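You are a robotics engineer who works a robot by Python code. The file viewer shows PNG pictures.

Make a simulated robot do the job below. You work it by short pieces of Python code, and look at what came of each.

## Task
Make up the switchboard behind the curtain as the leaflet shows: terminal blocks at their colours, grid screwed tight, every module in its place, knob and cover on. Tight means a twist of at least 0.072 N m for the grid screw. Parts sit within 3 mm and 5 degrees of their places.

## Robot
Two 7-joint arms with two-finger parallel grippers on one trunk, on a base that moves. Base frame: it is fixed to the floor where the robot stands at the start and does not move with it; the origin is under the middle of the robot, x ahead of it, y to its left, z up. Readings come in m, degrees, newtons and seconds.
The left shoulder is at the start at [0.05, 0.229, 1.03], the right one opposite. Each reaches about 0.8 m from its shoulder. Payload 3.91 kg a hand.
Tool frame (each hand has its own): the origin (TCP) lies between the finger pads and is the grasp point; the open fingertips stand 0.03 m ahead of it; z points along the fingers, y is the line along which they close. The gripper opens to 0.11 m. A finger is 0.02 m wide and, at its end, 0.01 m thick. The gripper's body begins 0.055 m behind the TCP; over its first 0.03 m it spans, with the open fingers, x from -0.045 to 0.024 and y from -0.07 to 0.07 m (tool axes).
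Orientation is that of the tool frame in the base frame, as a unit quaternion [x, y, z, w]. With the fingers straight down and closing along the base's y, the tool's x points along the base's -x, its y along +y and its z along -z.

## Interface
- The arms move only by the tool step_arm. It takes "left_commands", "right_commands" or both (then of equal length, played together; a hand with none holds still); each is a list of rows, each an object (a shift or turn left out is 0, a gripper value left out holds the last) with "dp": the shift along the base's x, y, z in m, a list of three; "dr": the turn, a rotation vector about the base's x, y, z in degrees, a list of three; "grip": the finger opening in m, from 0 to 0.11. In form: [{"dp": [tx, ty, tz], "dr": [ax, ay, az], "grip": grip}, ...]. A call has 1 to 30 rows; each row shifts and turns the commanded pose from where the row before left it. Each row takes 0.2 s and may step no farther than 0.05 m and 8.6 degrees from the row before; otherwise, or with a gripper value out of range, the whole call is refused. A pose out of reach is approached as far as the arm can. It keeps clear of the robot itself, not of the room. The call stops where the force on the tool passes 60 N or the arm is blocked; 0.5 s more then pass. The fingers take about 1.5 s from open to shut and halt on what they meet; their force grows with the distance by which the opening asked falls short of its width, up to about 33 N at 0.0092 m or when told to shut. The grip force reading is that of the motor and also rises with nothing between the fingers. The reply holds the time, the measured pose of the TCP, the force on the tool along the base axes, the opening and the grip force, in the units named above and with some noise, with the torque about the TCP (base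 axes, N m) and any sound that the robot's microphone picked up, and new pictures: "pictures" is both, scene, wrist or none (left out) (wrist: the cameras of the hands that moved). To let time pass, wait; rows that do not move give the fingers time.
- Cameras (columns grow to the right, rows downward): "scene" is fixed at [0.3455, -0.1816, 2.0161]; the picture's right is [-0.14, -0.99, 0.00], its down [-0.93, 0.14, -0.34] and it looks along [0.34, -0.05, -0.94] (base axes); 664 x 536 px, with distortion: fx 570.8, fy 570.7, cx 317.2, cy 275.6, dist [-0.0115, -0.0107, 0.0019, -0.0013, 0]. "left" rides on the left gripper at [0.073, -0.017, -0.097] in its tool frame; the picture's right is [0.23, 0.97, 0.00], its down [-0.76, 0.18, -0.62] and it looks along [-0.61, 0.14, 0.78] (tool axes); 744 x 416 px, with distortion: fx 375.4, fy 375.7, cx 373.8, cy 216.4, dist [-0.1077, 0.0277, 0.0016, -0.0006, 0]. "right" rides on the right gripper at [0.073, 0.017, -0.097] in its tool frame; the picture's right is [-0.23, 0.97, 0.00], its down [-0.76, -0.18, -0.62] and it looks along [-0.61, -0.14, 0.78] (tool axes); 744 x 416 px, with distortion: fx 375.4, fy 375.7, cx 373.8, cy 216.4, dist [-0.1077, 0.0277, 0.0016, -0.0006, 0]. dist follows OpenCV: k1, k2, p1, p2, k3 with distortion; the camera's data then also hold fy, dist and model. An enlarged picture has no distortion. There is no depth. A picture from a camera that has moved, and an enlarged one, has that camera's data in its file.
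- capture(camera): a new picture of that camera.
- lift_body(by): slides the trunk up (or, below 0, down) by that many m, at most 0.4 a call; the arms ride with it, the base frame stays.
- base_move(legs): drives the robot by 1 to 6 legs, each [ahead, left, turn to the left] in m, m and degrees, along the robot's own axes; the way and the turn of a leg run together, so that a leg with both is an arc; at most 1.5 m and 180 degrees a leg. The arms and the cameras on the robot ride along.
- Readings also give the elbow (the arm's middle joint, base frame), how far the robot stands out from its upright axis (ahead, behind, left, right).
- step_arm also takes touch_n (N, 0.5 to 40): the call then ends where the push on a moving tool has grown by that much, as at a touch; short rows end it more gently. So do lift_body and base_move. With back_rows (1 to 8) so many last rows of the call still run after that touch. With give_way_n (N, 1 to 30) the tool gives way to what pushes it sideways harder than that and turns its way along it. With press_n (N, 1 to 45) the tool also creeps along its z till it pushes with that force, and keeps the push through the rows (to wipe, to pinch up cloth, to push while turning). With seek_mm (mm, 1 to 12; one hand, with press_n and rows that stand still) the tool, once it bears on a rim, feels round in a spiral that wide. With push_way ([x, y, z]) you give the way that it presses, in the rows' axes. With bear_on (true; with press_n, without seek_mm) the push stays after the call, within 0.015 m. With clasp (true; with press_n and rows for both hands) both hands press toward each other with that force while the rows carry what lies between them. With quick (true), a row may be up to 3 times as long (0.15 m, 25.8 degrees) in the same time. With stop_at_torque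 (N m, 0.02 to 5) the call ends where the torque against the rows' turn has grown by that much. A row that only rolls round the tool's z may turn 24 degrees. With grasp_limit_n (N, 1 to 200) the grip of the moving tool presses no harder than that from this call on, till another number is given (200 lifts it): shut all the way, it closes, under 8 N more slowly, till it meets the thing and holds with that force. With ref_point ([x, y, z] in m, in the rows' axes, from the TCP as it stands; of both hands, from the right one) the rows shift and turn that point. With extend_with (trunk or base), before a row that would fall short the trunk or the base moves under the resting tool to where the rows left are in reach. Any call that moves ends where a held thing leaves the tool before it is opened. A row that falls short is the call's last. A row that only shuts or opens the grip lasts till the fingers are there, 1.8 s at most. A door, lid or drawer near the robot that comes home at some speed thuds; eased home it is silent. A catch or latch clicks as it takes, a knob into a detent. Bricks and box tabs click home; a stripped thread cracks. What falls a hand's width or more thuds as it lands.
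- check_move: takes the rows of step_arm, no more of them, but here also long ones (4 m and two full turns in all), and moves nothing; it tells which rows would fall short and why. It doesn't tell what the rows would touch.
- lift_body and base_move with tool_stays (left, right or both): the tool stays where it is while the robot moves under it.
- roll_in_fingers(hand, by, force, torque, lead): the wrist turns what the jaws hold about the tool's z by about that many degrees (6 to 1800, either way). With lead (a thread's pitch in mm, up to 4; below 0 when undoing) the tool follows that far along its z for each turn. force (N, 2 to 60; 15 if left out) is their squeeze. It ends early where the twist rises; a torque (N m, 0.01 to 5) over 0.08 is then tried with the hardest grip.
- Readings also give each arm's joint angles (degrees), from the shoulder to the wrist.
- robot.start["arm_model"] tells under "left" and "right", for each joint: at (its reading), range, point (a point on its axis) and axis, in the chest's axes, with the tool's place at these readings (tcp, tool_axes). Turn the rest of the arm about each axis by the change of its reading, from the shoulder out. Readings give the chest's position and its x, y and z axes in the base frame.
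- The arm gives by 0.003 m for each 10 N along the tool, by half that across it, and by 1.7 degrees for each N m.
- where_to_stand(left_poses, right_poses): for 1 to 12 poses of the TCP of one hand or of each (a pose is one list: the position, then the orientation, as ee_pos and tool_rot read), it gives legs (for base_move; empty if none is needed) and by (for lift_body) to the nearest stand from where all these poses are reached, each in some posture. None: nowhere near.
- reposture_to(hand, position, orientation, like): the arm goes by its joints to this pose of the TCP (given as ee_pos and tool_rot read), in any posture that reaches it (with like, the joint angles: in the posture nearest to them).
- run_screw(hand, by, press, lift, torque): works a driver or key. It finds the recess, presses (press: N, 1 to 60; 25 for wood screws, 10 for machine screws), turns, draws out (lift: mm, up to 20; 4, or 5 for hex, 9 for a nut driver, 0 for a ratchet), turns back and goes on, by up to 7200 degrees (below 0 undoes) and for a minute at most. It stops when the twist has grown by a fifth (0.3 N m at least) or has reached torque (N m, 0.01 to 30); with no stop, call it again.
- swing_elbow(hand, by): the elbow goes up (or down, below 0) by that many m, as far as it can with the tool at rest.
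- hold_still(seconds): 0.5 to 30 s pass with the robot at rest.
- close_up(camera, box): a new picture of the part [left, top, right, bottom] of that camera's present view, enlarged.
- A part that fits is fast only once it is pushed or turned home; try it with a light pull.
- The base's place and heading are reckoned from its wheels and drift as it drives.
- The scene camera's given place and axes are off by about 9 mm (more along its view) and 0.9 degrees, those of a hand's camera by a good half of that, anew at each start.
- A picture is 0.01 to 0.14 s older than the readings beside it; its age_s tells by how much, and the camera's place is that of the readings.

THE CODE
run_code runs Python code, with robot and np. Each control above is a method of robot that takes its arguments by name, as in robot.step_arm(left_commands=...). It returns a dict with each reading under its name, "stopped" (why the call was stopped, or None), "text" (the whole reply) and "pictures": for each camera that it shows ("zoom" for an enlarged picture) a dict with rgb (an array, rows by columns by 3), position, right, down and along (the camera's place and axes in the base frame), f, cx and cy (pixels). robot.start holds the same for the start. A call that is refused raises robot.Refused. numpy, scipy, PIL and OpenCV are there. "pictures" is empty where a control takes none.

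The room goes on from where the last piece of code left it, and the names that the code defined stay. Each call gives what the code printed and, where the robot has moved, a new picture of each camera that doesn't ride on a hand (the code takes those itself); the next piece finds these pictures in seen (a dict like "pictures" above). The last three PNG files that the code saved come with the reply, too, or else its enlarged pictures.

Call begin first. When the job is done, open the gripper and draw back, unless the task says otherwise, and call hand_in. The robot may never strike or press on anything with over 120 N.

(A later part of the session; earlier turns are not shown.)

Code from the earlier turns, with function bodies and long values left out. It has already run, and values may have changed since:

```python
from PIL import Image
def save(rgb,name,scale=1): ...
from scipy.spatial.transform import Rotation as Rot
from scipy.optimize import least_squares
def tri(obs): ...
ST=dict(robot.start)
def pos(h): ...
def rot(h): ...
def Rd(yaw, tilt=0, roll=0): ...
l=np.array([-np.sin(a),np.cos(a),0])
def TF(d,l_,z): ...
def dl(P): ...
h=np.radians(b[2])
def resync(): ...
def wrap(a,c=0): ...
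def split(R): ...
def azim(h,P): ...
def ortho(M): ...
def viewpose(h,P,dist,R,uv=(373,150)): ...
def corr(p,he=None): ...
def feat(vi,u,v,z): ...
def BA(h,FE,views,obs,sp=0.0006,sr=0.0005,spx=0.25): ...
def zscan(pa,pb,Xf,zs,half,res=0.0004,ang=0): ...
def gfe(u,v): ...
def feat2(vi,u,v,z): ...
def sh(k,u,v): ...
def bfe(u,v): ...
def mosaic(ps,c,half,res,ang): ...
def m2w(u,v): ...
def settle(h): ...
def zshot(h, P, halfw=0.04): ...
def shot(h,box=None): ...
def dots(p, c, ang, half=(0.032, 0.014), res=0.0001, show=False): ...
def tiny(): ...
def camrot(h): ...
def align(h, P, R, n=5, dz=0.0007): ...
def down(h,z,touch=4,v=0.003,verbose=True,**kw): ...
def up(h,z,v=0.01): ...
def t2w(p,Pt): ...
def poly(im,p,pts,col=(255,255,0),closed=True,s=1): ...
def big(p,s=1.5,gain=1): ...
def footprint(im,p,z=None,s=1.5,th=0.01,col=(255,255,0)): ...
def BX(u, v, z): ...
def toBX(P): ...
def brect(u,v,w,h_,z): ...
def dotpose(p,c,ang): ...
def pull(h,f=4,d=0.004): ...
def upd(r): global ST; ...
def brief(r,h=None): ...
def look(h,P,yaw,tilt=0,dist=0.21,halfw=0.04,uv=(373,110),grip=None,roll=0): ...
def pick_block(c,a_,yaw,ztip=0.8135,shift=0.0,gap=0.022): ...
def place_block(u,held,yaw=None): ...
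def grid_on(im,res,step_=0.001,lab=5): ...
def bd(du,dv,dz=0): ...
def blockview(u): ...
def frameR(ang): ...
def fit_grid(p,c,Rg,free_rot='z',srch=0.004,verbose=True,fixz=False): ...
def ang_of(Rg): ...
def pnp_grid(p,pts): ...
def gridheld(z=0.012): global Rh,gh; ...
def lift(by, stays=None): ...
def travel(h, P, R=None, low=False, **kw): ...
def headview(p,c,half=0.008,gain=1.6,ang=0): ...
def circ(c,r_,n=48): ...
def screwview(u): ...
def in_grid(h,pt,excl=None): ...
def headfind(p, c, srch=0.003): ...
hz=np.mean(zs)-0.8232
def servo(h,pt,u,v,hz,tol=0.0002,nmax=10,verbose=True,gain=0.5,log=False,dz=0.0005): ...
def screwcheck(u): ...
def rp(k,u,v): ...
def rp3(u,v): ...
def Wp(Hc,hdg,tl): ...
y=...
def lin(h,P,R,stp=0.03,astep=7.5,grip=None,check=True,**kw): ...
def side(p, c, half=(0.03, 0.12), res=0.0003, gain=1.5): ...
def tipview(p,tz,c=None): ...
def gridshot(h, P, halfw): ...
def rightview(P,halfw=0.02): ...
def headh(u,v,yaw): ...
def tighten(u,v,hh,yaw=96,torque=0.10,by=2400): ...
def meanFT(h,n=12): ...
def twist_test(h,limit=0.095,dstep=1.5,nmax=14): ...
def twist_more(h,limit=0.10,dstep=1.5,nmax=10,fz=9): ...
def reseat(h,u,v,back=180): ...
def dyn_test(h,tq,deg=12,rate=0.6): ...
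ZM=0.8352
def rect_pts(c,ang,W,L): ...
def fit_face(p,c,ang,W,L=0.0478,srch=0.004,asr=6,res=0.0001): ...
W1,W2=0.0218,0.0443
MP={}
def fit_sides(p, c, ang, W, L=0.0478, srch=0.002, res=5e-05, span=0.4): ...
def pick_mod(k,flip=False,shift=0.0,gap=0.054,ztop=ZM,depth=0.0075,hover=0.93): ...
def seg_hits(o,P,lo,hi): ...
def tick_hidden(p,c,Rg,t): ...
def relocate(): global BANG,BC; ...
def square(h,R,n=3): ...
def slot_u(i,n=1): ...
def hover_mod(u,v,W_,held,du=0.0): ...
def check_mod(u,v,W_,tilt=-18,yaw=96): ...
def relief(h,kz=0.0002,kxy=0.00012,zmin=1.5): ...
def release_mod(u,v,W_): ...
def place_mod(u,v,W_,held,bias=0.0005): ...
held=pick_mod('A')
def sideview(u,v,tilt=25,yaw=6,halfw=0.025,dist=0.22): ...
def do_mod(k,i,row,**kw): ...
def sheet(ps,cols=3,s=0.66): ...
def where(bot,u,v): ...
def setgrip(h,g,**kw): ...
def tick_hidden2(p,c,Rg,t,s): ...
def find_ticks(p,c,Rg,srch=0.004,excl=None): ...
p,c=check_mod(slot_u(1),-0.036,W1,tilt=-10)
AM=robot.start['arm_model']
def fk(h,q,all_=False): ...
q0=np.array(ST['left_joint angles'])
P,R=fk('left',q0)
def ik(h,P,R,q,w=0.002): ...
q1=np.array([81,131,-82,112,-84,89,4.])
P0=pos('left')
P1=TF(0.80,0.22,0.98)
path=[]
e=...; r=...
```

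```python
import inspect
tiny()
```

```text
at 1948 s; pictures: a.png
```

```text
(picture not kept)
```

```python
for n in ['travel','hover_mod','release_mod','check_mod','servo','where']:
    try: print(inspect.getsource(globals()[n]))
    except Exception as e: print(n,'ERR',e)
print(AM['left']['range'])
print(ST['left_joint angles'],ST['chest position'],pos('left'),dl(pos('left')),ST['left_finger_gap'])
p=robot.capture(camera='scene')
Image.fromarray(p['pictures']['scene']['rgb']).save('a.png')
```

```text
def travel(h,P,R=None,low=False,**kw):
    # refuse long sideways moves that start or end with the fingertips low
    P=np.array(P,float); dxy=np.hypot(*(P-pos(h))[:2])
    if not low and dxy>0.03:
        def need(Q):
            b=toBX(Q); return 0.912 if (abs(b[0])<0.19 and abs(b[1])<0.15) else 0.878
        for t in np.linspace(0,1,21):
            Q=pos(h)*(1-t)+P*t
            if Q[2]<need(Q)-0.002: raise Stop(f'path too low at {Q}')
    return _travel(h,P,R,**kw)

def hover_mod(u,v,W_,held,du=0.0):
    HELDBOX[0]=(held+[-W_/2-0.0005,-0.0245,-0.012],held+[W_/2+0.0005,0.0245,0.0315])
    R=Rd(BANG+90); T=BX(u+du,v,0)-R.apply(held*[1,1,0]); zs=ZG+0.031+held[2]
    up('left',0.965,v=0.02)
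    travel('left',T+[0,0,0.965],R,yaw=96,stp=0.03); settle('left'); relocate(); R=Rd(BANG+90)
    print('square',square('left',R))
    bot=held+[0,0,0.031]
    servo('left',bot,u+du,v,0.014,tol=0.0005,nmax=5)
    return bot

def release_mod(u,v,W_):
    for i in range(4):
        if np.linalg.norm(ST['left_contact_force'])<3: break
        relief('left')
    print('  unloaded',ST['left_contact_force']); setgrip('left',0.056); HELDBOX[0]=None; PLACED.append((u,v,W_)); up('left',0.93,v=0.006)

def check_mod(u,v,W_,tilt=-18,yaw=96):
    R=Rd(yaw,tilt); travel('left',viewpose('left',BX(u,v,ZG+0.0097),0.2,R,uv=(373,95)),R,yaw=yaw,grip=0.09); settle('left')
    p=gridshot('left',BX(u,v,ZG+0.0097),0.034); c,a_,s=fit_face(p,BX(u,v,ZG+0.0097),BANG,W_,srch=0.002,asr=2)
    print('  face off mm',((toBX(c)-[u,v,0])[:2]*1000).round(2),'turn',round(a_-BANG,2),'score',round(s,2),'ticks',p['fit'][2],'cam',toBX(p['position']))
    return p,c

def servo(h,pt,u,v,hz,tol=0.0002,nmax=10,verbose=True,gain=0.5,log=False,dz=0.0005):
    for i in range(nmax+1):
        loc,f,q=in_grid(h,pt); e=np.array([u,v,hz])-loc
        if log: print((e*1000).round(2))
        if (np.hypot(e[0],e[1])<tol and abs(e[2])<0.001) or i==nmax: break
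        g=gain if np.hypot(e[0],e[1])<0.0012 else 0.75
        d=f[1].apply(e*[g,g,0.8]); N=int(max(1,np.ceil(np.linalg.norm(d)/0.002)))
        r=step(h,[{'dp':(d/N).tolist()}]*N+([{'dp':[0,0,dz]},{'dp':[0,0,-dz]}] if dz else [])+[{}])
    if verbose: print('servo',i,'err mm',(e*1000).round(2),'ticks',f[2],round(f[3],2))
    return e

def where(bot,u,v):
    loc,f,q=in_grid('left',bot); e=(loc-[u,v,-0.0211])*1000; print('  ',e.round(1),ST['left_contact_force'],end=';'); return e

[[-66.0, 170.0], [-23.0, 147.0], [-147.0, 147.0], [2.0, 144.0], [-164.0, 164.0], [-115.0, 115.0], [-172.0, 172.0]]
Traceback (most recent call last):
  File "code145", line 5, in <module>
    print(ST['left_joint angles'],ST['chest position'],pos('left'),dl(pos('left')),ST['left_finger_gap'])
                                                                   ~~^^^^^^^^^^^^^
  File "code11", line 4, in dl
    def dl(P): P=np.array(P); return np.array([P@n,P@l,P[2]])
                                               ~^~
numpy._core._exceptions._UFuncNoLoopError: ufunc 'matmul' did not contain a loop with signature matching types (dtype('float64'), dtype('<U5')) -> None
at 1948 s; pictures: none, as the robot has not moved
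```

```python
print(l)
n=np.array([l[1],-l[0],0.0])[:len(l)]
print(n,np.degrees(np.arctan2(n[1],n[0])))
print(ST['left_joint angles'],ST['chest position'],pos('left'),dl(pos('left')),ST['left_finger_gap'])
p=robot.capture(camera='scene')
Image.fromarray(p['pictures']['scene']['rgb']).save('a.png')
```

```text
[0.1219 0.9925 0.    ]
[ 0.9925 -0.1219  0.    ] -7.0
[-38.5, 146.8, -91.8, 121.5, 61.5, 45.9, -116.0] [0.2673, -0.0943, 1.1601] [0.7347 0.2199 0.9648] [0.7024 0.3078 0.9648] 0.0469
at 1948 s; pictures: a.png
```

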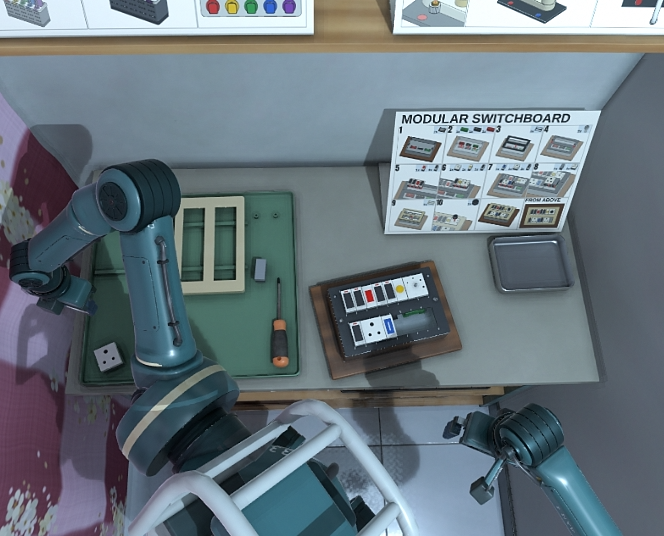

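```python
q0=np.array(ST['left_joint angles']); P_,R_,pts=fk('left',q0,True); print([dl(x).round(3).tolist() for x in pts])
for nm,d_ in [('+d',TF(0.03,0,0)),('-d',TF(-0.03,0,0)),('-l',TF(0,-0.03,0)),('+l',TF(0,0.02,0)),('up',[0,0,0.03]),('dn',[0,0,-0.02]),('+d-l',TF(0.02,-0.02,0))]:
    t=robot.check_move(left_commands=[{'dp':list(map(float,d_))}]*3)['text']; print(nm,t[:330].replace('\n',' '))
for a_ in (-8,8):
    t=robot.check_move(left_commands=[{'dr':[0,0,a_]}]*6)['text']; print(a_,t[:330].replace('\n',' '))
tiny()
```

```text
[[0.429, 0.019, 1.16], [0.475, 0.064, 1.16], [0.545, 0.065, 1.221], [0.716, 0.084, 1.355], [0.723, 0.162, 1.295], [0.701, 0.308, 1.155], [0.701, 0.309, 1.1]]
+d every row is in reach
-d every row is in reach
-l left hand would fall short: row 1, 2, 3 (row 1: joint 2 at its end (1 is at the shoulder); short by 0.029 m and 0.0 degrees; another posture of the arm reaches the last pose; with extend_with the robot looks for a place from which the rows are in reach)
+l every row is in reach
up left hand would fall short: row 1, 2, 3 (row 1: joint 1, 2 at its end (1 is at the shoulder); short by 0.021 m and 0.0 degrees; another posture of the arm reaches the last pose; with extend_with the robot looks for a place from which the rows are in reach)
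dn every row is in reach
+d-l left hand would fall short: row 1, 2, 3 (row 1: joint 2 at its end (1 is at the shoulder); short by 0.026 m and 0.0 degrees; another posture of the arm reaches the last pose; with extend_with the robot looks for a place from which the rows are in reach)
-8 every row is in reach
8 every row is in reach
at 1948 s; pictures: scene, a.png
```

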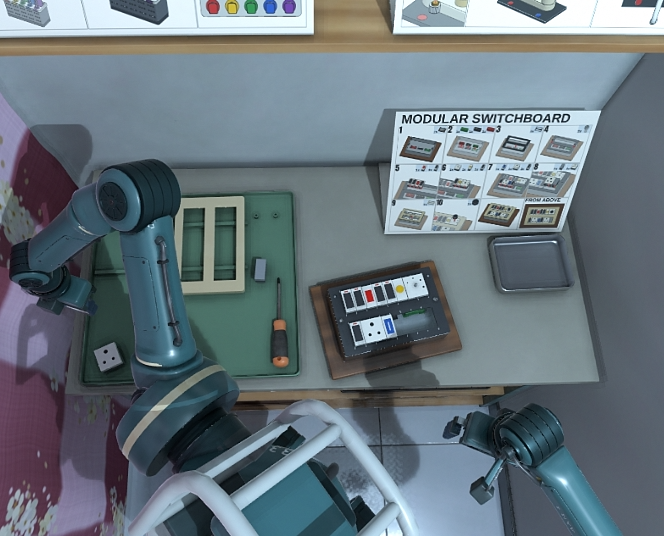

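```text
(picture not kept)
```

```python
r=lift(0.10,'left'); print(ST['left_joint angles'],ST['left_finger_gap'],ST['left_gripper_force'])
q0=np.array(ST['left_joint angles']); P_,R_,pts=fk('left',q0,True); print([dl(x).round(3).tolist() for x in pts])
for q in ([10,140,-74,118,-34,36,-20],[40,135,-70,115,-60,60,10],[81,120,-85,115,-86,86,15]):
    x,e=ik('left',pos('left'),rot('left'),q); print(x.round(0),round(e,2),dl(fk('left',x,True)[2][3]).round(3))
tiny()
```

```text
lift [0.2673, -0.0956, 1.2614] [0.7346 0.2197 0.9637] [ 0.3682 -0.4699  1.1781] None
[-36.3, 131.0, -80.2, 117.8, 73.7, 29.6, -126.2] 0.0469 25.6
[[0.429, 0.017, 1.261], [0.475, 0.062, 1.261], [0.551, 0.086, 1.311], [0.732, 0.154, 1.411], [0.733, 0.21, 1.331], [0.701, 0.307, 1.154], [0.701, 0.307, 1.099]]
[ 16. 130. -98. 118. -40.  15. -29.] 0.01 [0.616 0.274 1.44 ]
[  44.  135. -107.  118.  -76.   32.   -2.] 0.01 [0.539 0.33  1.405]
[  81.  145. -112.  118.  -96.   63.    1.] 0.01 [0.444 0.37  1.294]
at 1950 s; pictures: scene, a.png
```

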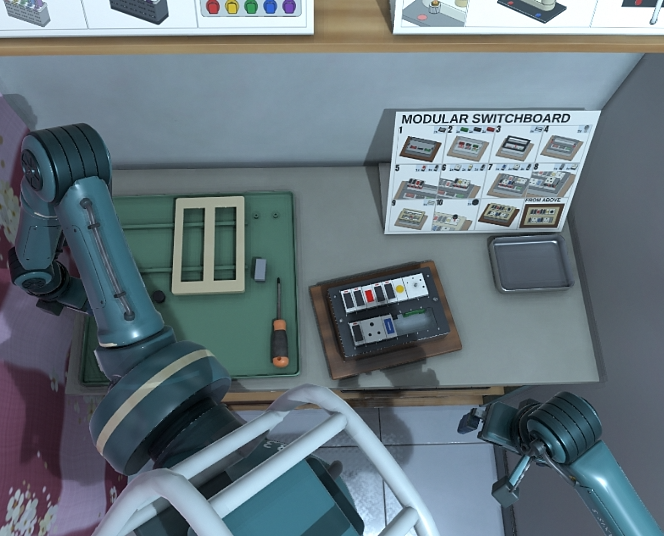

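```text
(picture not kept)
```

```python
def elb(): 
    q0=np.array(ST['left_joint angles']); return dl(fk('left',q0,True)[2][3]).round(3)
try:
    r=upd(robot.reposture_to(hand='left',position=pos('left').tolist(),orientation=rot('left').as_quat().tolist(),like=[30,132,-102,118,-60,22,-12])); resync(); print(r['stopped'])
except robot.Refused as e:
    print('refused',e)
    r=upd(robot.swing_elbow(hand='left',by=0.04)); resync(); print(r['stopped'], r['text'][:200])
print(ST['left_joint angles'],elb(),dl(pos('left')),ST['left_finger_gap'],ST['left_contact_force']); tiny()
```

```text
None
[28.8, 132.3, -102.9, 117.9, -62.6, 21.7, -10.6] [0.58  0.302 1.429] [0.7011 0.3084 0.9624] 0.0469 [-0.7, -0.3, 0.0]
at 1954 s; pictures: scene, a.png
```

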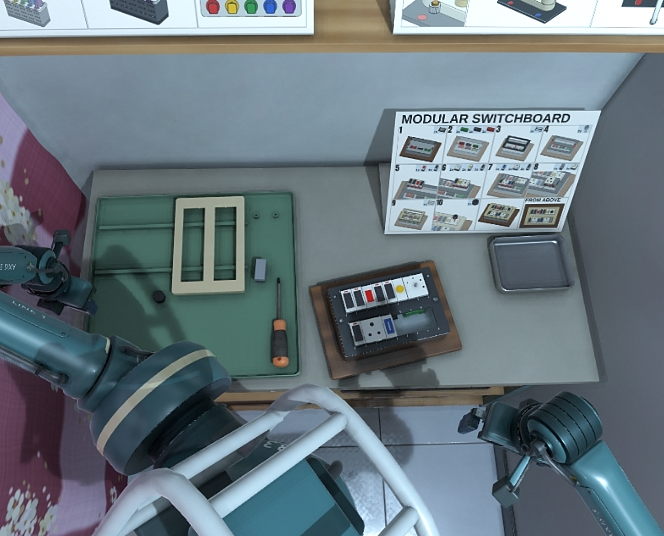

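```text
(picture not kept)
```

```python
up('left',0.975)
travel('left',TF(0.80,0.10,0.975),Rd(135),yaw=135,stp=0.03)
print(ST['left_joint angles'],elb(),dl(pos('left')),ST['left_finger_gap'],ST['left_contact_force'])
travel('left',TF(0.78,-0.12,0.975),Rd(110),yaw=110,stp=0.03)
print(ST['left_joint angles'],elb(),dl(pos('left')),ST['left_finger_gap'],ST['left_contact_force'])
save(corr(shot('left'))['rgb'],'a.png')
```

```text
[6.2, 116.3, -48.4, 119.5, -82.4, 42.9, 20.8] [0.68  0.261 1.386] [0.8041 0.0966 0.9774] 0.0469 [-0.4, 0.0, -0.5]
[28.1, 56.2, -30.6, 113.6, -116.8, 103.0, 19.9] [0.727 0.166 1.11 ] [ 0.7819 -0.1228  0.9789] 0.0469 [-0.3, 0.1, -0.7]
at 1959 s; pictures: scene, a.png
```

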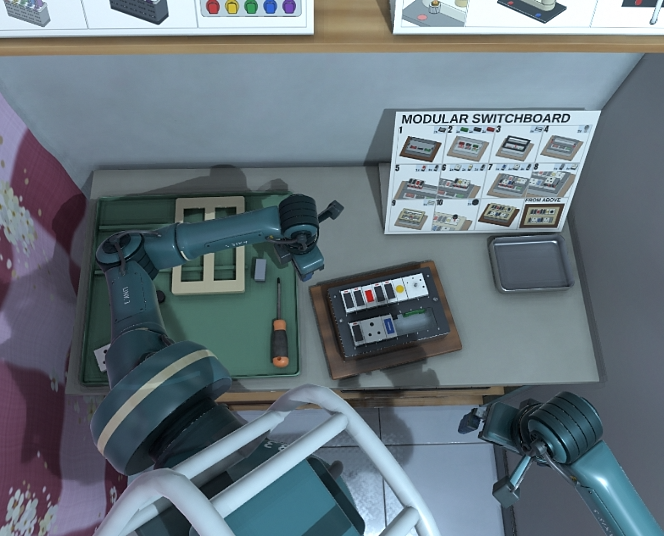

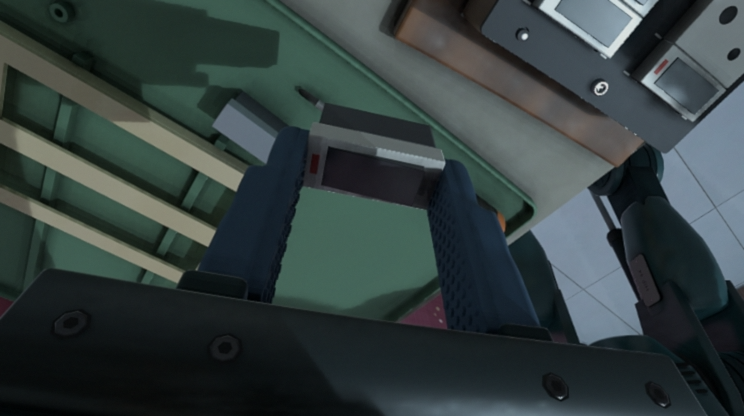

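```python
lift(-0.09,'left')
hz=0.02183
p=zshot('left',pos('left')-[0,0,hz],0.03); c0=t2w(p,[0.0016,0,hz]); y=split(p['Rt'])[0]
c1,a1,e=fit_sides(p,c0,y-90,W1); h_=p['Rt'].inv().apply(c1-p['tcpm']); print('in hand',(h_*1000).round(2),'turn',round(a1-y+90,2),'edges',np.round(e,2))
im=big(p,1.0); poly(im,p,rect_pts(c1,a1,W1,0.0478),(0,255,255),s=1.0); save(im,'b.png')
held=np.array([h_[0],0,hz])
assert abs(h_[0]-0.0016)<0.0006
place_mod(slot_u(5),-0.036,W1,held,bias=0.0002)
```

```text
lift [0.2671, -0.0957, 1.1715] [ 0.7613 -0.217   0.9793] [ 0.3698 -0.4709  1.09  ] None
in hand [ 2.1  -0.   21.83] turn -0.25 edges [0.6  0.45]
grid [ 1.16  1.2  -0.7 ] 6.24 7 0.17
square [-0.27  0.07  0.05]
servo 3 err mm [-0.26  0.35 -0.39] ticks 7 0.18
servo 6 err mm [-0.18 -0.62  0.42] ticks 7 0.22
   [ 0.1  0.7 14. ] [1.1, 1.4, 2.8];   [ 0.1  0.6 11.2] [0.9, 0.3, 2.6];   [0.2 0.3 8.8] [-1.5, 0.9, 4.7];   [0.2 0.1 7.1] [0.8, 2.2, 7.7];   [ 0.1 -0.1  6. ] [-0.5, 3.0, 10.8];   [0.2 0.1 2. ] [-0.4, -1.1, 10.7];  HEARD snap t 1985.3
   [ 0.2 -0.   0.1] [-0.8, 0.0, 10.0];  unloaded [0.7, 1.0, 3.7]
  face off mm [-0.14 -0.13] turn 0.2 score 2.66 ticks 18 cam [ 0.0461 -0.0214  1.0689]
at 1992 s; pictures: scene, b.png, c.png
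```

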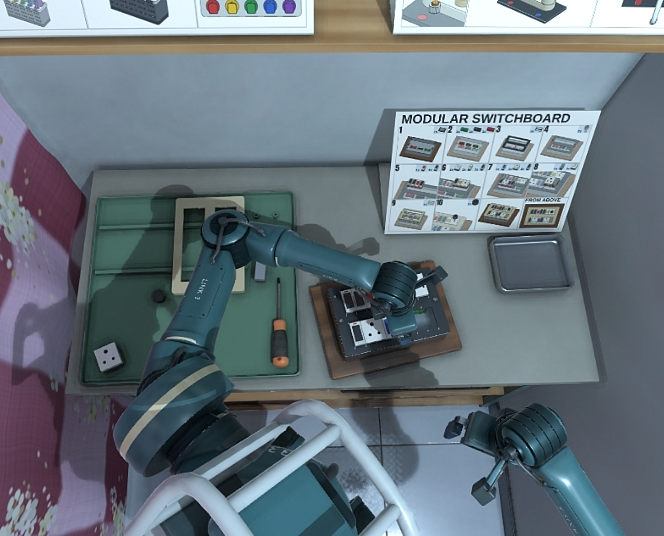

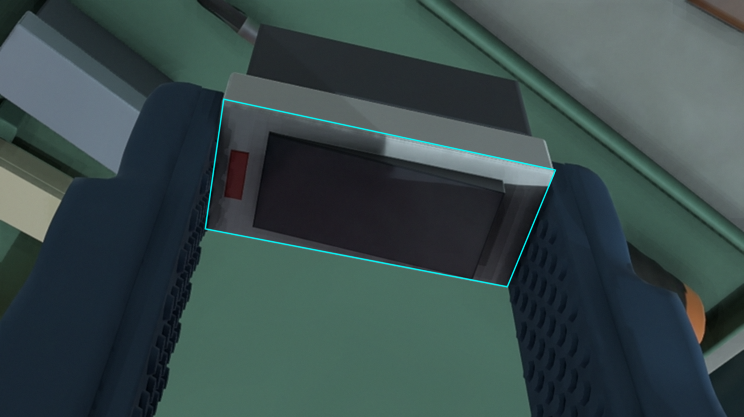

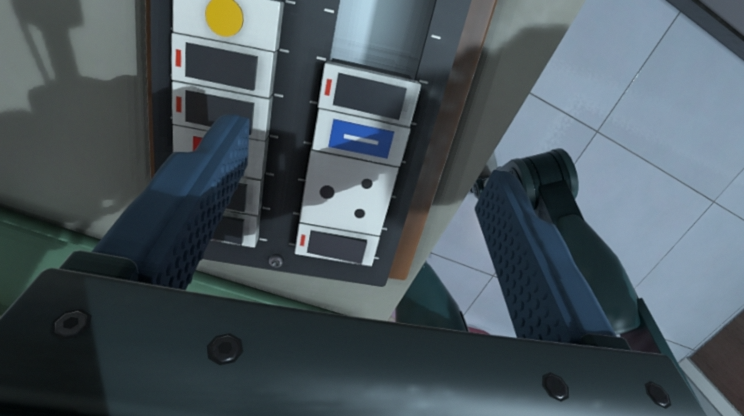

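```python
print(MP['S2'],MP['blank'])
c,a_,W_=MP['S2']; c=np.array([c[0],c[1],ZM]); yaw=wrap(a_+90,azim('left',c)+130); print(yaw,azim('left',c),ZM)
ch0=list(ST['chest position'])
for cz in (1.17,1.28):
    ST['chest position']=[ch0[0],ch0[1],cz]
    for z in (ZM+0.022,0.93,0.965):
        for q in ([-30,130,-80,118,70,30,-120],[20,130,-90,118,-50,20,-20],[50,130,-100,118,-76,32,-2],[90,130,-100,118,-96,63,1]):
            x,e=ik('left',np.array([c[0],c[1],z]),Rd(yaw),q); print(cz,round(z,3),x.round(0),round(e,2),dl(fk('left',x,True)[2][3]).round(3))
ST['chest position']=ch0; tiny()
```

```text
[array([0.6516, 0.1997, 0.8352]), np.float64(18.352633053353227), 0.0443] [array([ 0.8081, -0.1335,  0.8352]), np.float64(-9.87942494297859), 0.0218]
108.35263305335323 48.797067103171436 0.8352
1.17 0.857 [  16.  131. -109.  132.   30.   -3. -152.] 0.04 [0.612 0.279 1.348]
1.17 0.857 [   3.  128. -103.  132.  -67.   -8.  -50.] 0.02 [0.651 0.251 1.345]
1.17 0.857 [  41.  138. -118.  132. -102.   21.  -27.] 0.01 [0.527 0.326 1.328]
1.17 0.857 [  57.  145. -120.  132. -103.   35.  -34.] 0.02 [0.466 0.348 1.294]
1.17 0.93 [  -2.  144. -102.  136.   45.   12. -163.] 0.02 [0.62  0.198 1.41 ]
1.17 0.93 [   3.  145. -103.  136.   25.   10. -144.] 0.53 [0.603 0.211 1.412]
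1.17 0.93 [   3.  145. -103.  136.   24.   10. -144.] 0.66 [0.602 0.212 1.412]
1.17 0.93 [   3.  145. -103.  136.   24.   10. -143.] 0.73 [0.602 0.212 1.412]
1.17 0.965 [ -22.  145. -100.  133.   56.   34. -170.] 17.47 [0.676 0.137 1.396]
1.17 0.965 [ -22.  145. -100.  133.   56.   34. -170.] 17.47 [0.676 0.137 1.397]
1.17 0.965 [ -22.  145. -100.  133.   56.   34. -170.] 17.47 [0.676 0.137 1.397]
1.17 0.965 [ -22.  145. -100.  133.   56.   34. -170.] 17.47 [0.676 0.137 1.397]
1.28 0.857 [  38.  110. -129.  118.    7.  -12. -128.] 0.07 [0.641 0.319 1.345]
1.28 0.857 [-10. 104. -92. 118. -42. -18. -69.] 0.04 [0.701 0.271 1.337]
1.28 0.857 [  71.  127. -144.  118. -126.   26.  -11.] 0.03 [0.538 0.365 1.322]
1.28 0.857 [  85.  140. -143.  118. -121.   40.  -28.] 0.01 [0.466 0.374 1.285]
1.28 0.93 [  24.  124. -114.  128.   23.   -8. -145.] 0.04 [0.619 0.301 1.42 ]
1.28 0.93 [ -5. 119. -98. 128. -57. -14. -57.] 0.03 [0.683 0.253 1.413]
1.28 0.93 [  50.  133. -125.  128. -114.   23.  -18.] 0.02 [0.534 0.344 1.399]
1.28 0.93 [  71.  145. -129.  128. -111.   42.  -33.] 0.01 [0.448 0.365 1.348]
1.28 0.965 [  17.  130. -109.  131.   30.   -4. -151.] 0.04 [0.613 0.28  1.456]
1.28 0.965 [   2.  127. -102.  131.  -66.   -9.  -50.] 0.02 [0.653 0.251 1.453]
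1.28 0.965 [  42.  138. -118.  131. -103.   21.  -27.] 0.01 [0.528 0.327 1.436]
1.28 0.965 [  58.  145. -121.  131. -103.   36.  -34.] 0.02 [0.465 0.349 1.401]
at 1992 s; pictures: a.png
```

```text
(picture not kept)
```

```python
up('left',0.97)
travel('left',TF(0.80,-0.05,0.96),Rd(108),yaw=108,stp=0.03,grip=0.075)
lift(0.11,'left')
travel('left',TF(0.78,0.20,0.94),Rd(108),yaw=108,stp=0.03)
print(ST['left_joint angles'],elb(),dl(pos('left')))
travel('left',TF(0.66,0.28,0.93),Rd(108),yaw=108,stp=0.02)
print(ST['left_joint angles'],elb(),dl(pos('left')))
save(corr(shot('left'))['rgb'],'a.png')
```

```text
lift [0.2681, -0.095, 1.2772] [ 0.7865 -0.1478  0.9598] [ 0.3675 -0.4695  1.199 ] None
[45.3, 114.9, -95.3, 113.9, -90.9, 40.3, -21.1] [0.627 0.324 1.359] [0.7799 0.2022 0.94  ]
[41.9, 127.9, -116.5, 123.1, -102.3, 20.2, -23.5] [0.572 0.331 1.404] [0.6603 0.2816 0.9299]
at 2002 s; pictures: scene, a.png
```

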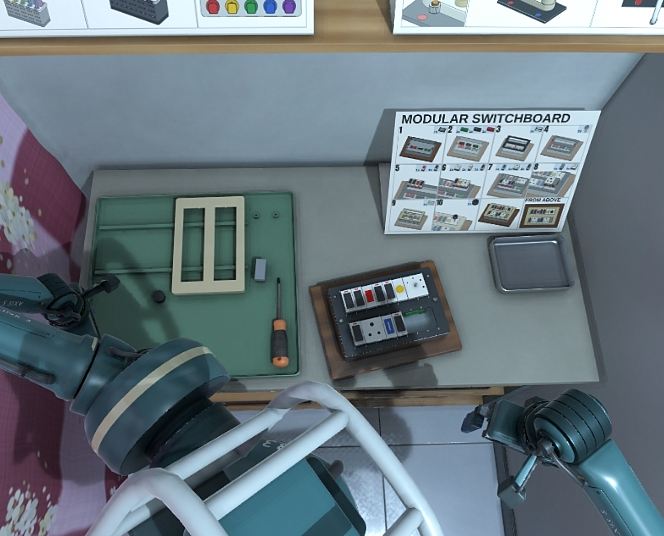

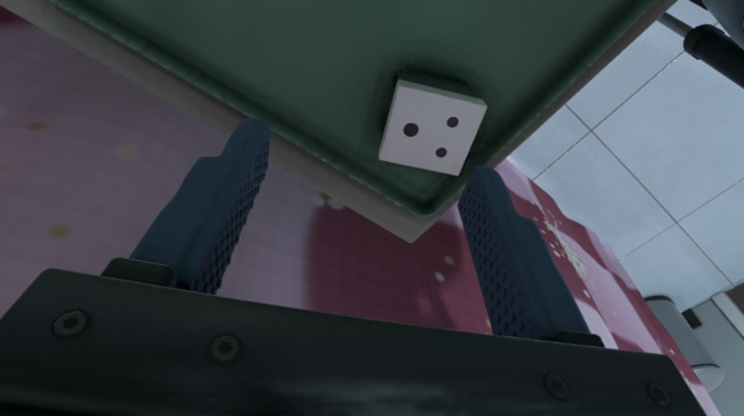

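```python
held=pick_mod('S2'); print(held,ST['left_joint angles'],elb())
```

```text
S2 at [0.6531 0.2    0.8352] 18.53 2.14 j7 -10.5
gap 0.047 force 25.9 hz [23.1 23.3 23.3 22. ]
in hand [ 0.8  0.  22.9] turn -0.0 edges [0.75 1.25]
in hand [ 0.8 -0.  22.9] turn -0.0 edges [0.75 1.25]
[0.0008 0.     0.0229] [45.1, 131.4, -123.1, 127.8, -114.8, 19.8, -15.4] [0.55  0.336 1.406]
at 2017 s; pictures: scene, a.png, b.png
```

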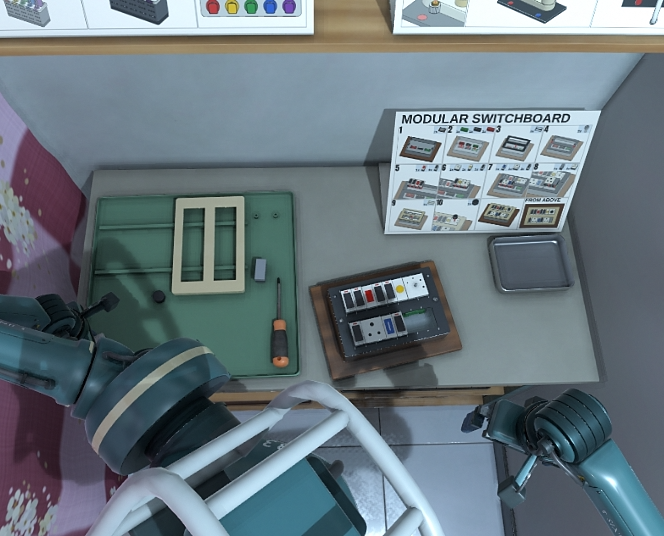

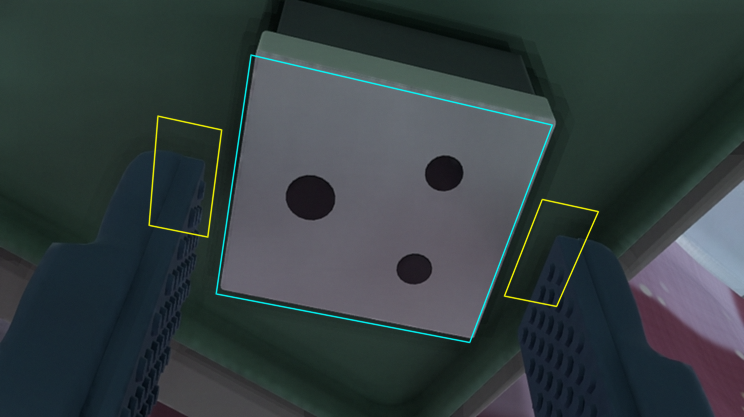

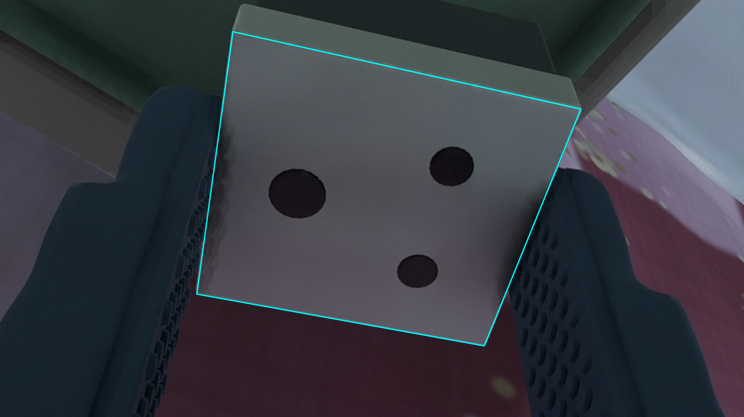

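```python
travel('left',TF(0.78,0.20,0.945),Rd(108),yaw=108,stp=0.025)
travel('left',TF(0.80,-0.05,0.965),Rd(105),yaw=105,stp=0.03)
lift(-0.10,'left'); print(ST['left_joint angles'],elb())
place_mod(slot_u(6,2),-0.036,W2,held,bias=0.0002)
```

```text
lift [0.2688, -0.096, 1.1786] [ 0.7869 -0.1488  0.9665] [ 0.3689 -0.4689  1.099 ] None
[63.3, 83.8, -65.9, 119.2, -93.5, 88.9, 12.4] [0.73  0.241 1.163]
grid [-0.14 -0.97 -0.49] 6.18 6 0.2
square [-0.17  0.06  0.03]
servo 4 err mm [ 0.1  -0.31  0.28] ticks 5 0.17
servo 6 err mm [0.26 0.27 0.68] ticks 6 0.27
   [-0.1 -0.3 12.7] [-0.4, -0.8, -0.4];   [-0.2 -0.2  9.8] [-0.8, -0.4, -0.5];   [-0.2 -0.2  7.3] [0.7, 0.5, -0.2];   [-0.4 -0.8  3.5] [-0.1, 0.0, -0.6];   [-0.3 -0.7  1.3] [0.2, -0.4, 0.0];  HEARD snap t 2047.7
   [-0.5 -0.1 -0.6] [2.7, 3.2, 5.1];  unloaded [1.6, 0.8, 1.6]
  face off mm [-0.05 -0.1 ] turn 0.0 score 2.72 ticks 22 cam [ 0.08   -0.0209  1.07  ]
at 2052 s; pictures: scene, c.png
```

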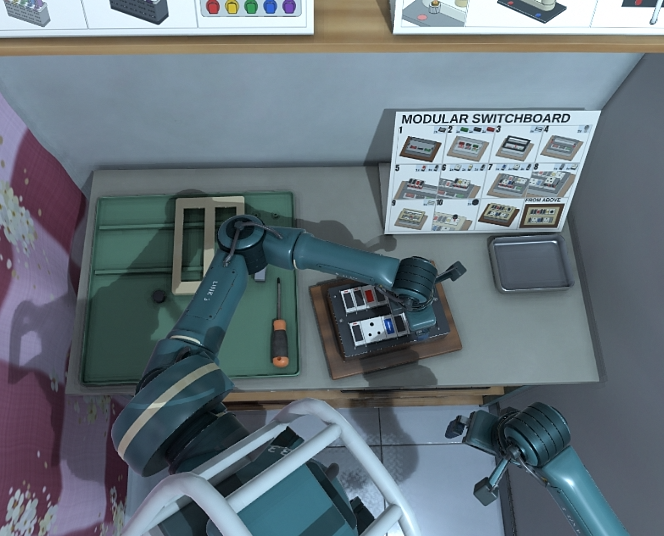

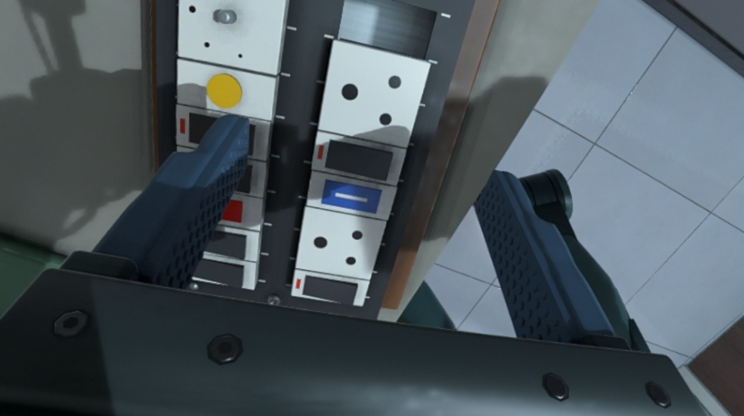

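```python
up('left',0.97)
ims=do_mod('blank',8,2); save(sheet(ims,2,0.75),'a.png')
```

```text
blank at [ 0.8079 -0.1332  0.8352] -9.88 1.84 j7 -17.5
gap 0.047 force 25.9 hz [22.4 22.6 22.7 22.2]
in hand [ 0.8  -0.   22.47] turn 0.5 edges [0.78 0.93]
in hand [ 0.75 -0.   22.48] turn 0.0 edges [0.7 0.9]
grid [-0.45 -1.2   0.41] 6.16 8 0.22
square [-0.23 -0.14 -0.02]
servo 3 err mm [ 0.1  -0.15 -0.43] ticks 4 0.18
servo 2 err mm [ 0.02 -0.26 -0.08] ticks 4 0.25
   [-0.3 -0.3 13.9] [-0.6, -0.5, 2.5];   [-0.2  0.1 11.2] [0.3, -0.2, 2.8];   [-0.3  0.2  8.8] [0.7, -0.5, 2.5];   [-0.2  0.1  6.7] [-0.2, -1.0, 7.1];   [-0.2 -0.1  5.5] [-1.0, 1.9, 9.1];   [-0.2  0.   4.7] [0.8, 0.6, 12.4];  HEARD snap t 2091.9
   [-0.2 -0.2 -0.5] [1.0, 2.1, 9.5];  unloaded [0.9, 0.6, 1.8]
  face off mm [-0.11 -0.25] turn -0.31 score 2.37 ticks 19 cam [ 0.1147 -0.0186  1.0698]
at 2098 s; pictures: scene, a.png
```

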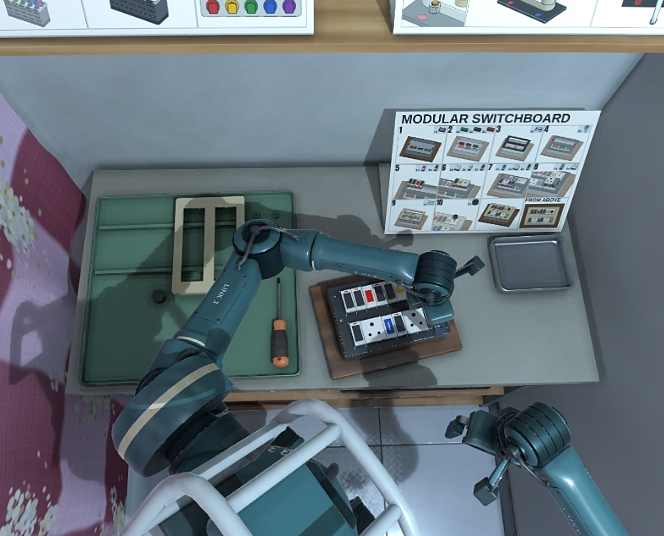

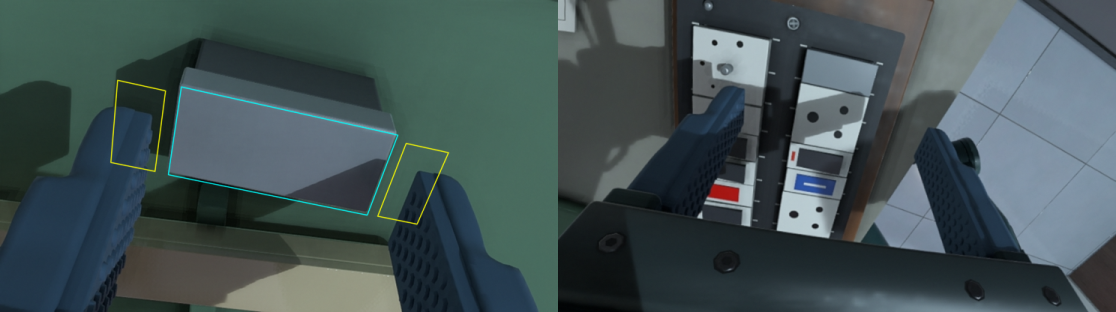

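```python
up('left',0.99)
travel('left',TF(0.80,-0.02,0.99),Rd(100),yaw=100,stp=0.03)
z1=robot.close_up(camera='scene',box=[385,195,480,240])['pictures']['zoom']['rgb']
z2=robot.close_up(camera='scene',box=[475,192,580,240])['pictures']['zoom']['rgb']
z3=robot.close_up(camera='scene',box=[310,255,470,385])['pictures']['zoom']['rgb']
print(z1.shape,z2.shape,z3.shape)
save(z1,'a.png');save(z2,'b.png');save(z3,'c.png')
```

```text
(536, 664, 3) (536, 664, 3) (536, 664, 3)
at 2102 s; pictures: scene, a.png, b.png, c.png
```

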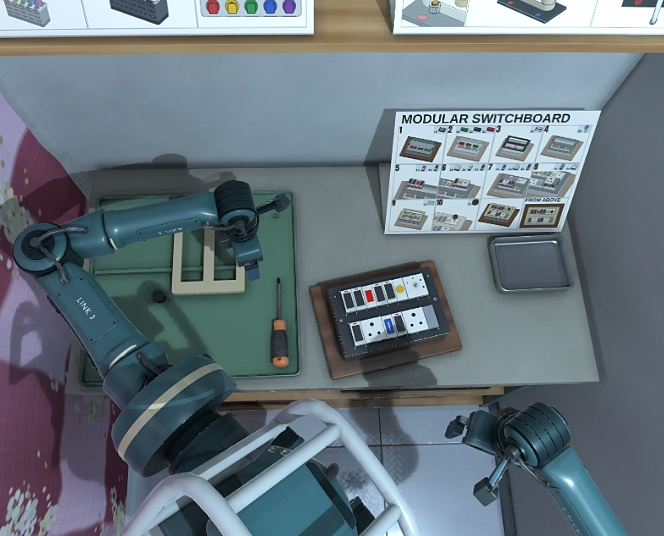

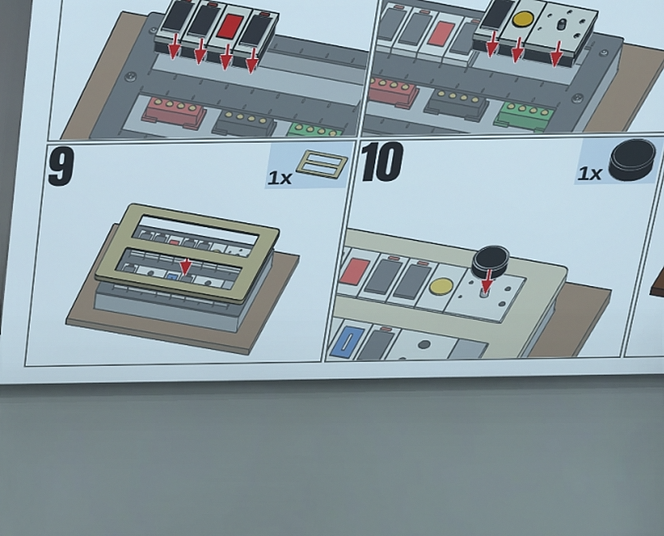

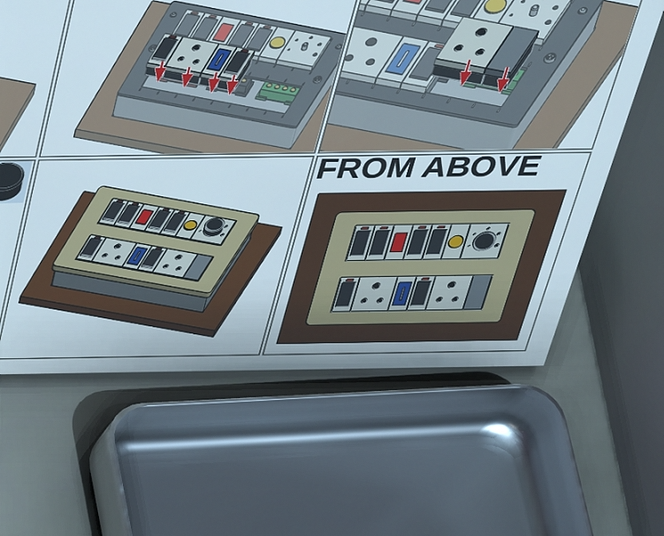

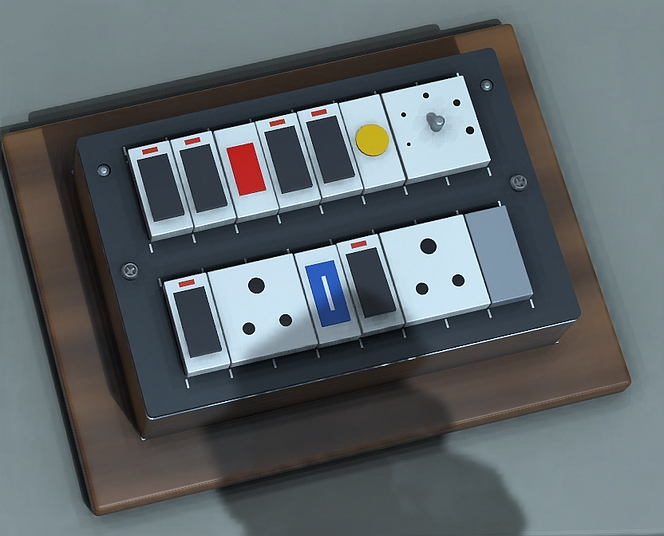

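```python
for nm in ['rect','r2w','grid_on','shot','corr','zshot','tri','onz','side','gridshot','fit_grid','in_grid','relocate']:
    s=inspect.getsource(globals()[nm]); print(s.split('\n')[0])
CV0=TF(0.885,0.083,0.83)
VCV=[]
for yaw,tilt in ((83,-15),(120,-15)):
    R=Rd(yaw,tilt); travel('left',viewpose('left',CV0,0.30,R,uv=(373,120)),R,yaw=yaw,grip=0.11); settle('left')
    p=shot('left'); VCV.append(p); print(dl(pos('left')),ST['left_joint angles'],elb())
save(corr(VCV[0])['rgb'],'a.png',1.3); save(corr(VCV[1])['rgb'],'b.png',1.3)
```

```text
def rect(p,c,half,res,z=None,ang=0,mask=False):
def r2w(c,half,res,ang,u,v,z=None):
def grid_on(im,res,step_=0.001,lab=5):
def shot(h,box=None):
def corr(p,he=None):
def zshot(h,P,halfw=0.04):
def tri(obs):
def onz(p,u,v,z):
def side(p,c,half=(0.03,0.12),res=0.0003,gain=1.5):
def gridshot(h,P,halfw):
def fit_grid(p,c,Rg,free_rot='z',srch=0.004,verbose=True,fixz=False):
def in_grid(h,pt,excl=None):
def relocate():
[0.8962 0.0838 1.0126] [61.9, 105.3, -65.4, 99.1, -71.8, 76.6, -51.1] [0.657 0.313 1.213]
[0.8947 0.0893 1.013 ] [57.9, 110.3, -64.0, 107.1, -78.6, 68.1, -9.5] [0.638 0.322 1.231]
at 2107 s; pictures: scene, a.png, b.png
```

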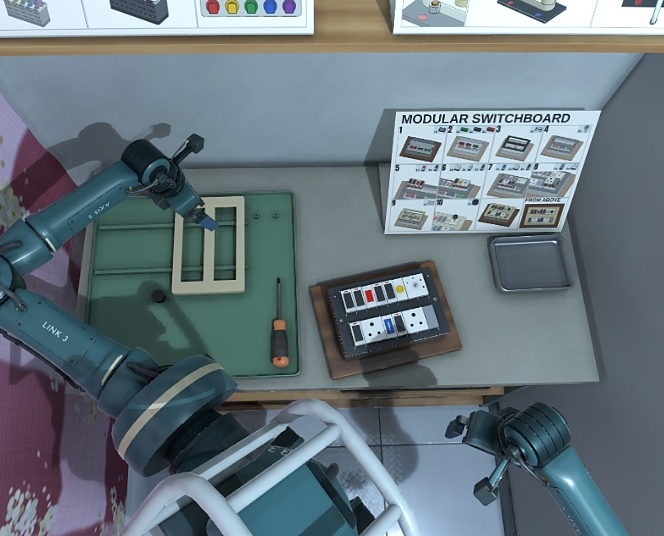

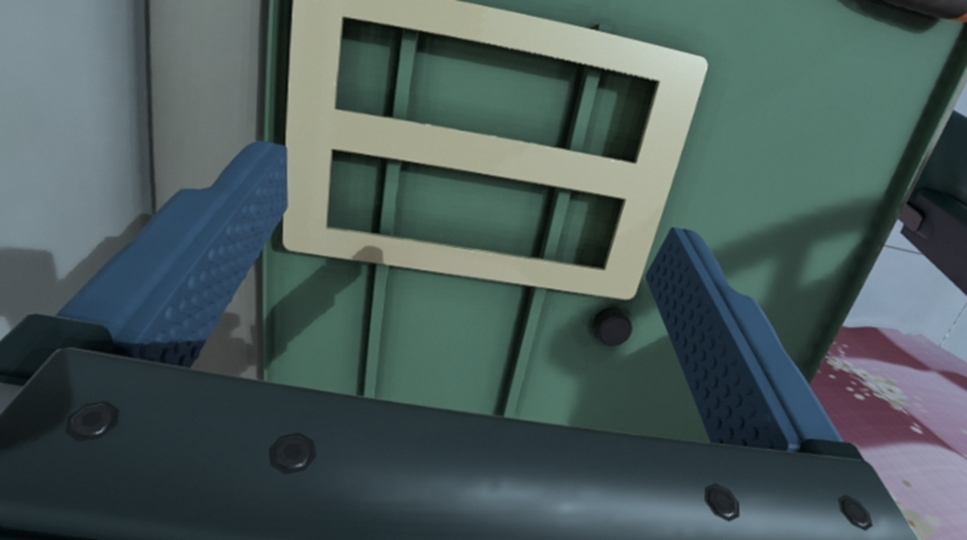

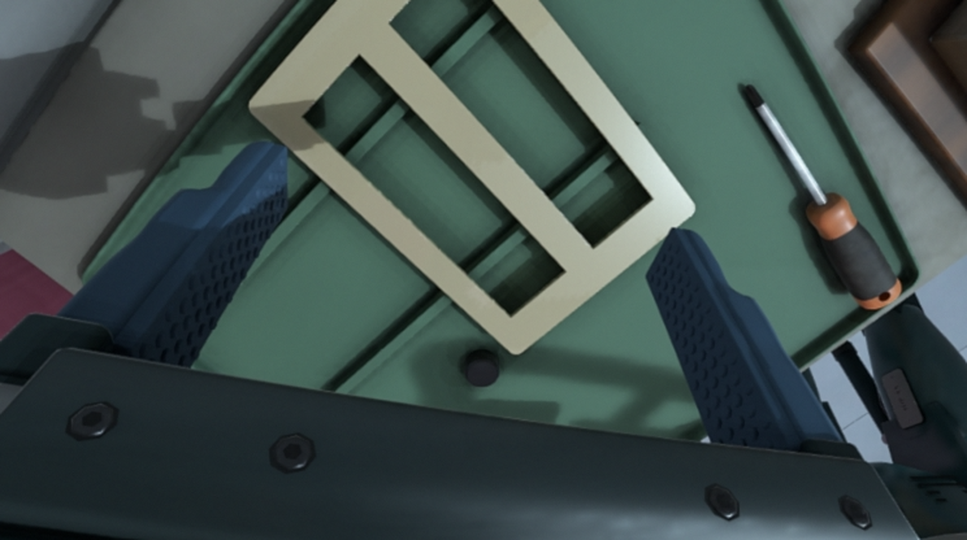

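```python
for yaw,tilt,dist in ((83,-5,0.33),(83,20,0.27)):
    R=Rd(yaw,tilt); P=viewpose('left',CV0,dist,R,uv=(373,130)); print(dl(P))
    travel('left',P,R,yaw=yaw,grip=0.11); settle('left')
    p=shot('left'); VCV.append(p); print(dl(pos('left')),ST['left_joint angles'],elb(),dl(p['position']))
save(corr(VCV[2])['rgb'],'a.png',1.3); save(corr(VCV[3])['rgb'],'b.png',1.3)
```

```text
[0.8995 0.0352 1.0357]
[0.9002 0.0359 1.0352] [57.9, 93.0, -50.6, 98.8, -84.1, 92.8, -37.6] [0.702 0.275 1.186] [ 0.9175 -0.0284  1.1381]
[ 0.8938 -0.005   0.954 ]
[ 0.8958 -0.0046  0.9551] [55.8, 72.0, -56.8, 94.9, -108.7, 109.1, -26.1] [0.753 0.196 1.13 ] [ 0.9127 -0.1054  1.0209]
at 2111 s; pictures: scene, a.png, b.png
```

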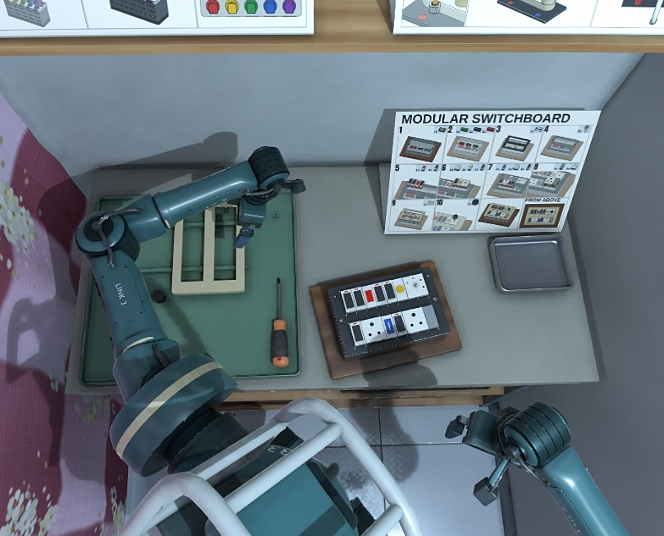

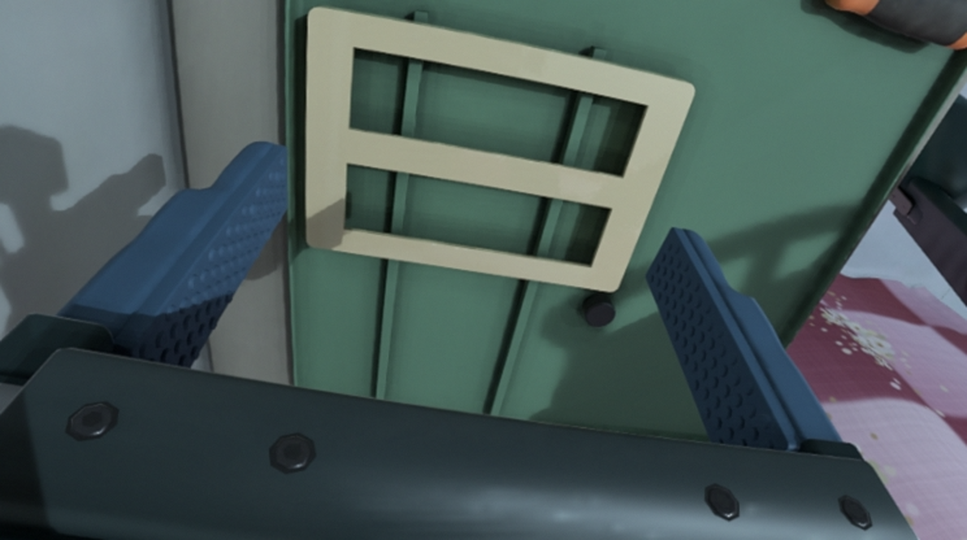

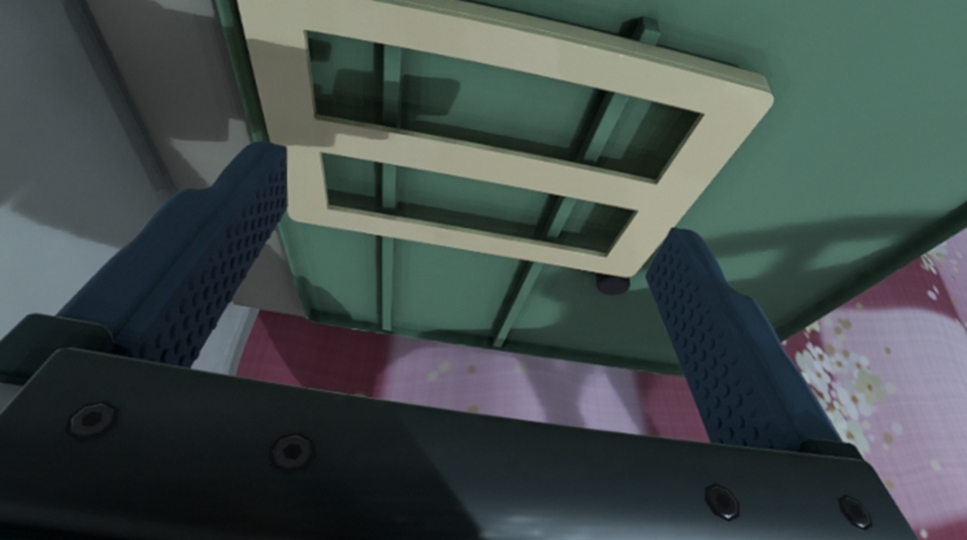

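```python
# window corners: A=right window far-right, B=right window near-right, C near inner(right), D near inner (left), E near-left, F far-left
obs={'A':[(0,343,17),(2,354,48),(3,304,30)],
 'B':[(0,659,81),(1,652,198),(2,648,105),(3,704,113)],
 'C':[(0,636,162),(1,594,248),(2,627,177),(3,658,184)],
 'D':[(0,625,199),(1,566,271),(2,612,209),(3,638,210)],
 'E':[(0,606,269),(1,511,316),(2,592,267),(3,612,256)],
 'F':[(0,327,226),(1,302,117),(2,345,228),(3,328,207)],
 'G':[(0,331,149),(1,359,55),(2,347,163),(3,321,152)],
 'H':[(0,335,109),(1,390,23),(2,350,128),(3,315,117)]}
for k,o in obs.items():
    try: print(k,tri([(VCV[i],u/1.3,v/1.3) for i,u,v in o]))
    except Exception as e: print(k,e)
p=zshot('left',TF(0.80,0.0,0.825),0.04); save(p['rgb'],'a.png',1.3)
```

```text
A (array([ 0.9744, -0.0947,  0.8301]), [0.0001, 0.0011, 0.0011])
B (array([ 0.7916, -0.0792,  0.8278]), [0.0005, 0.0009, 0.0008, 0.0003])
C (array([ 0.7951, -0.0304,  0.8288]), [0.0009, 0.0013, 0.0024, 0.0005])
D (array([ 0.7979, -0.0063,  0.8283]), [0.0004, 0.0005, 0.001, 0.0003])
E (array([0.8001, 0.0433, 0.8265]), [0.0005, 0.0019, 0.0006, 0.002])
F (array([0.985 , 0.0271, 0.828 ]), [0.0007, 0.0007, 0.0013, 0.0009])
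G (array([ 0.981 , -0.0216,  0.8288]), [0.0007, 0.0006, 0.0008, 0.0003])
H (array([ 0.9788, -0.0455,  0.8286]), [0.0003, 0.0002, 0.0013, 0.0013])
at 2111 s; pictures: a.png
```

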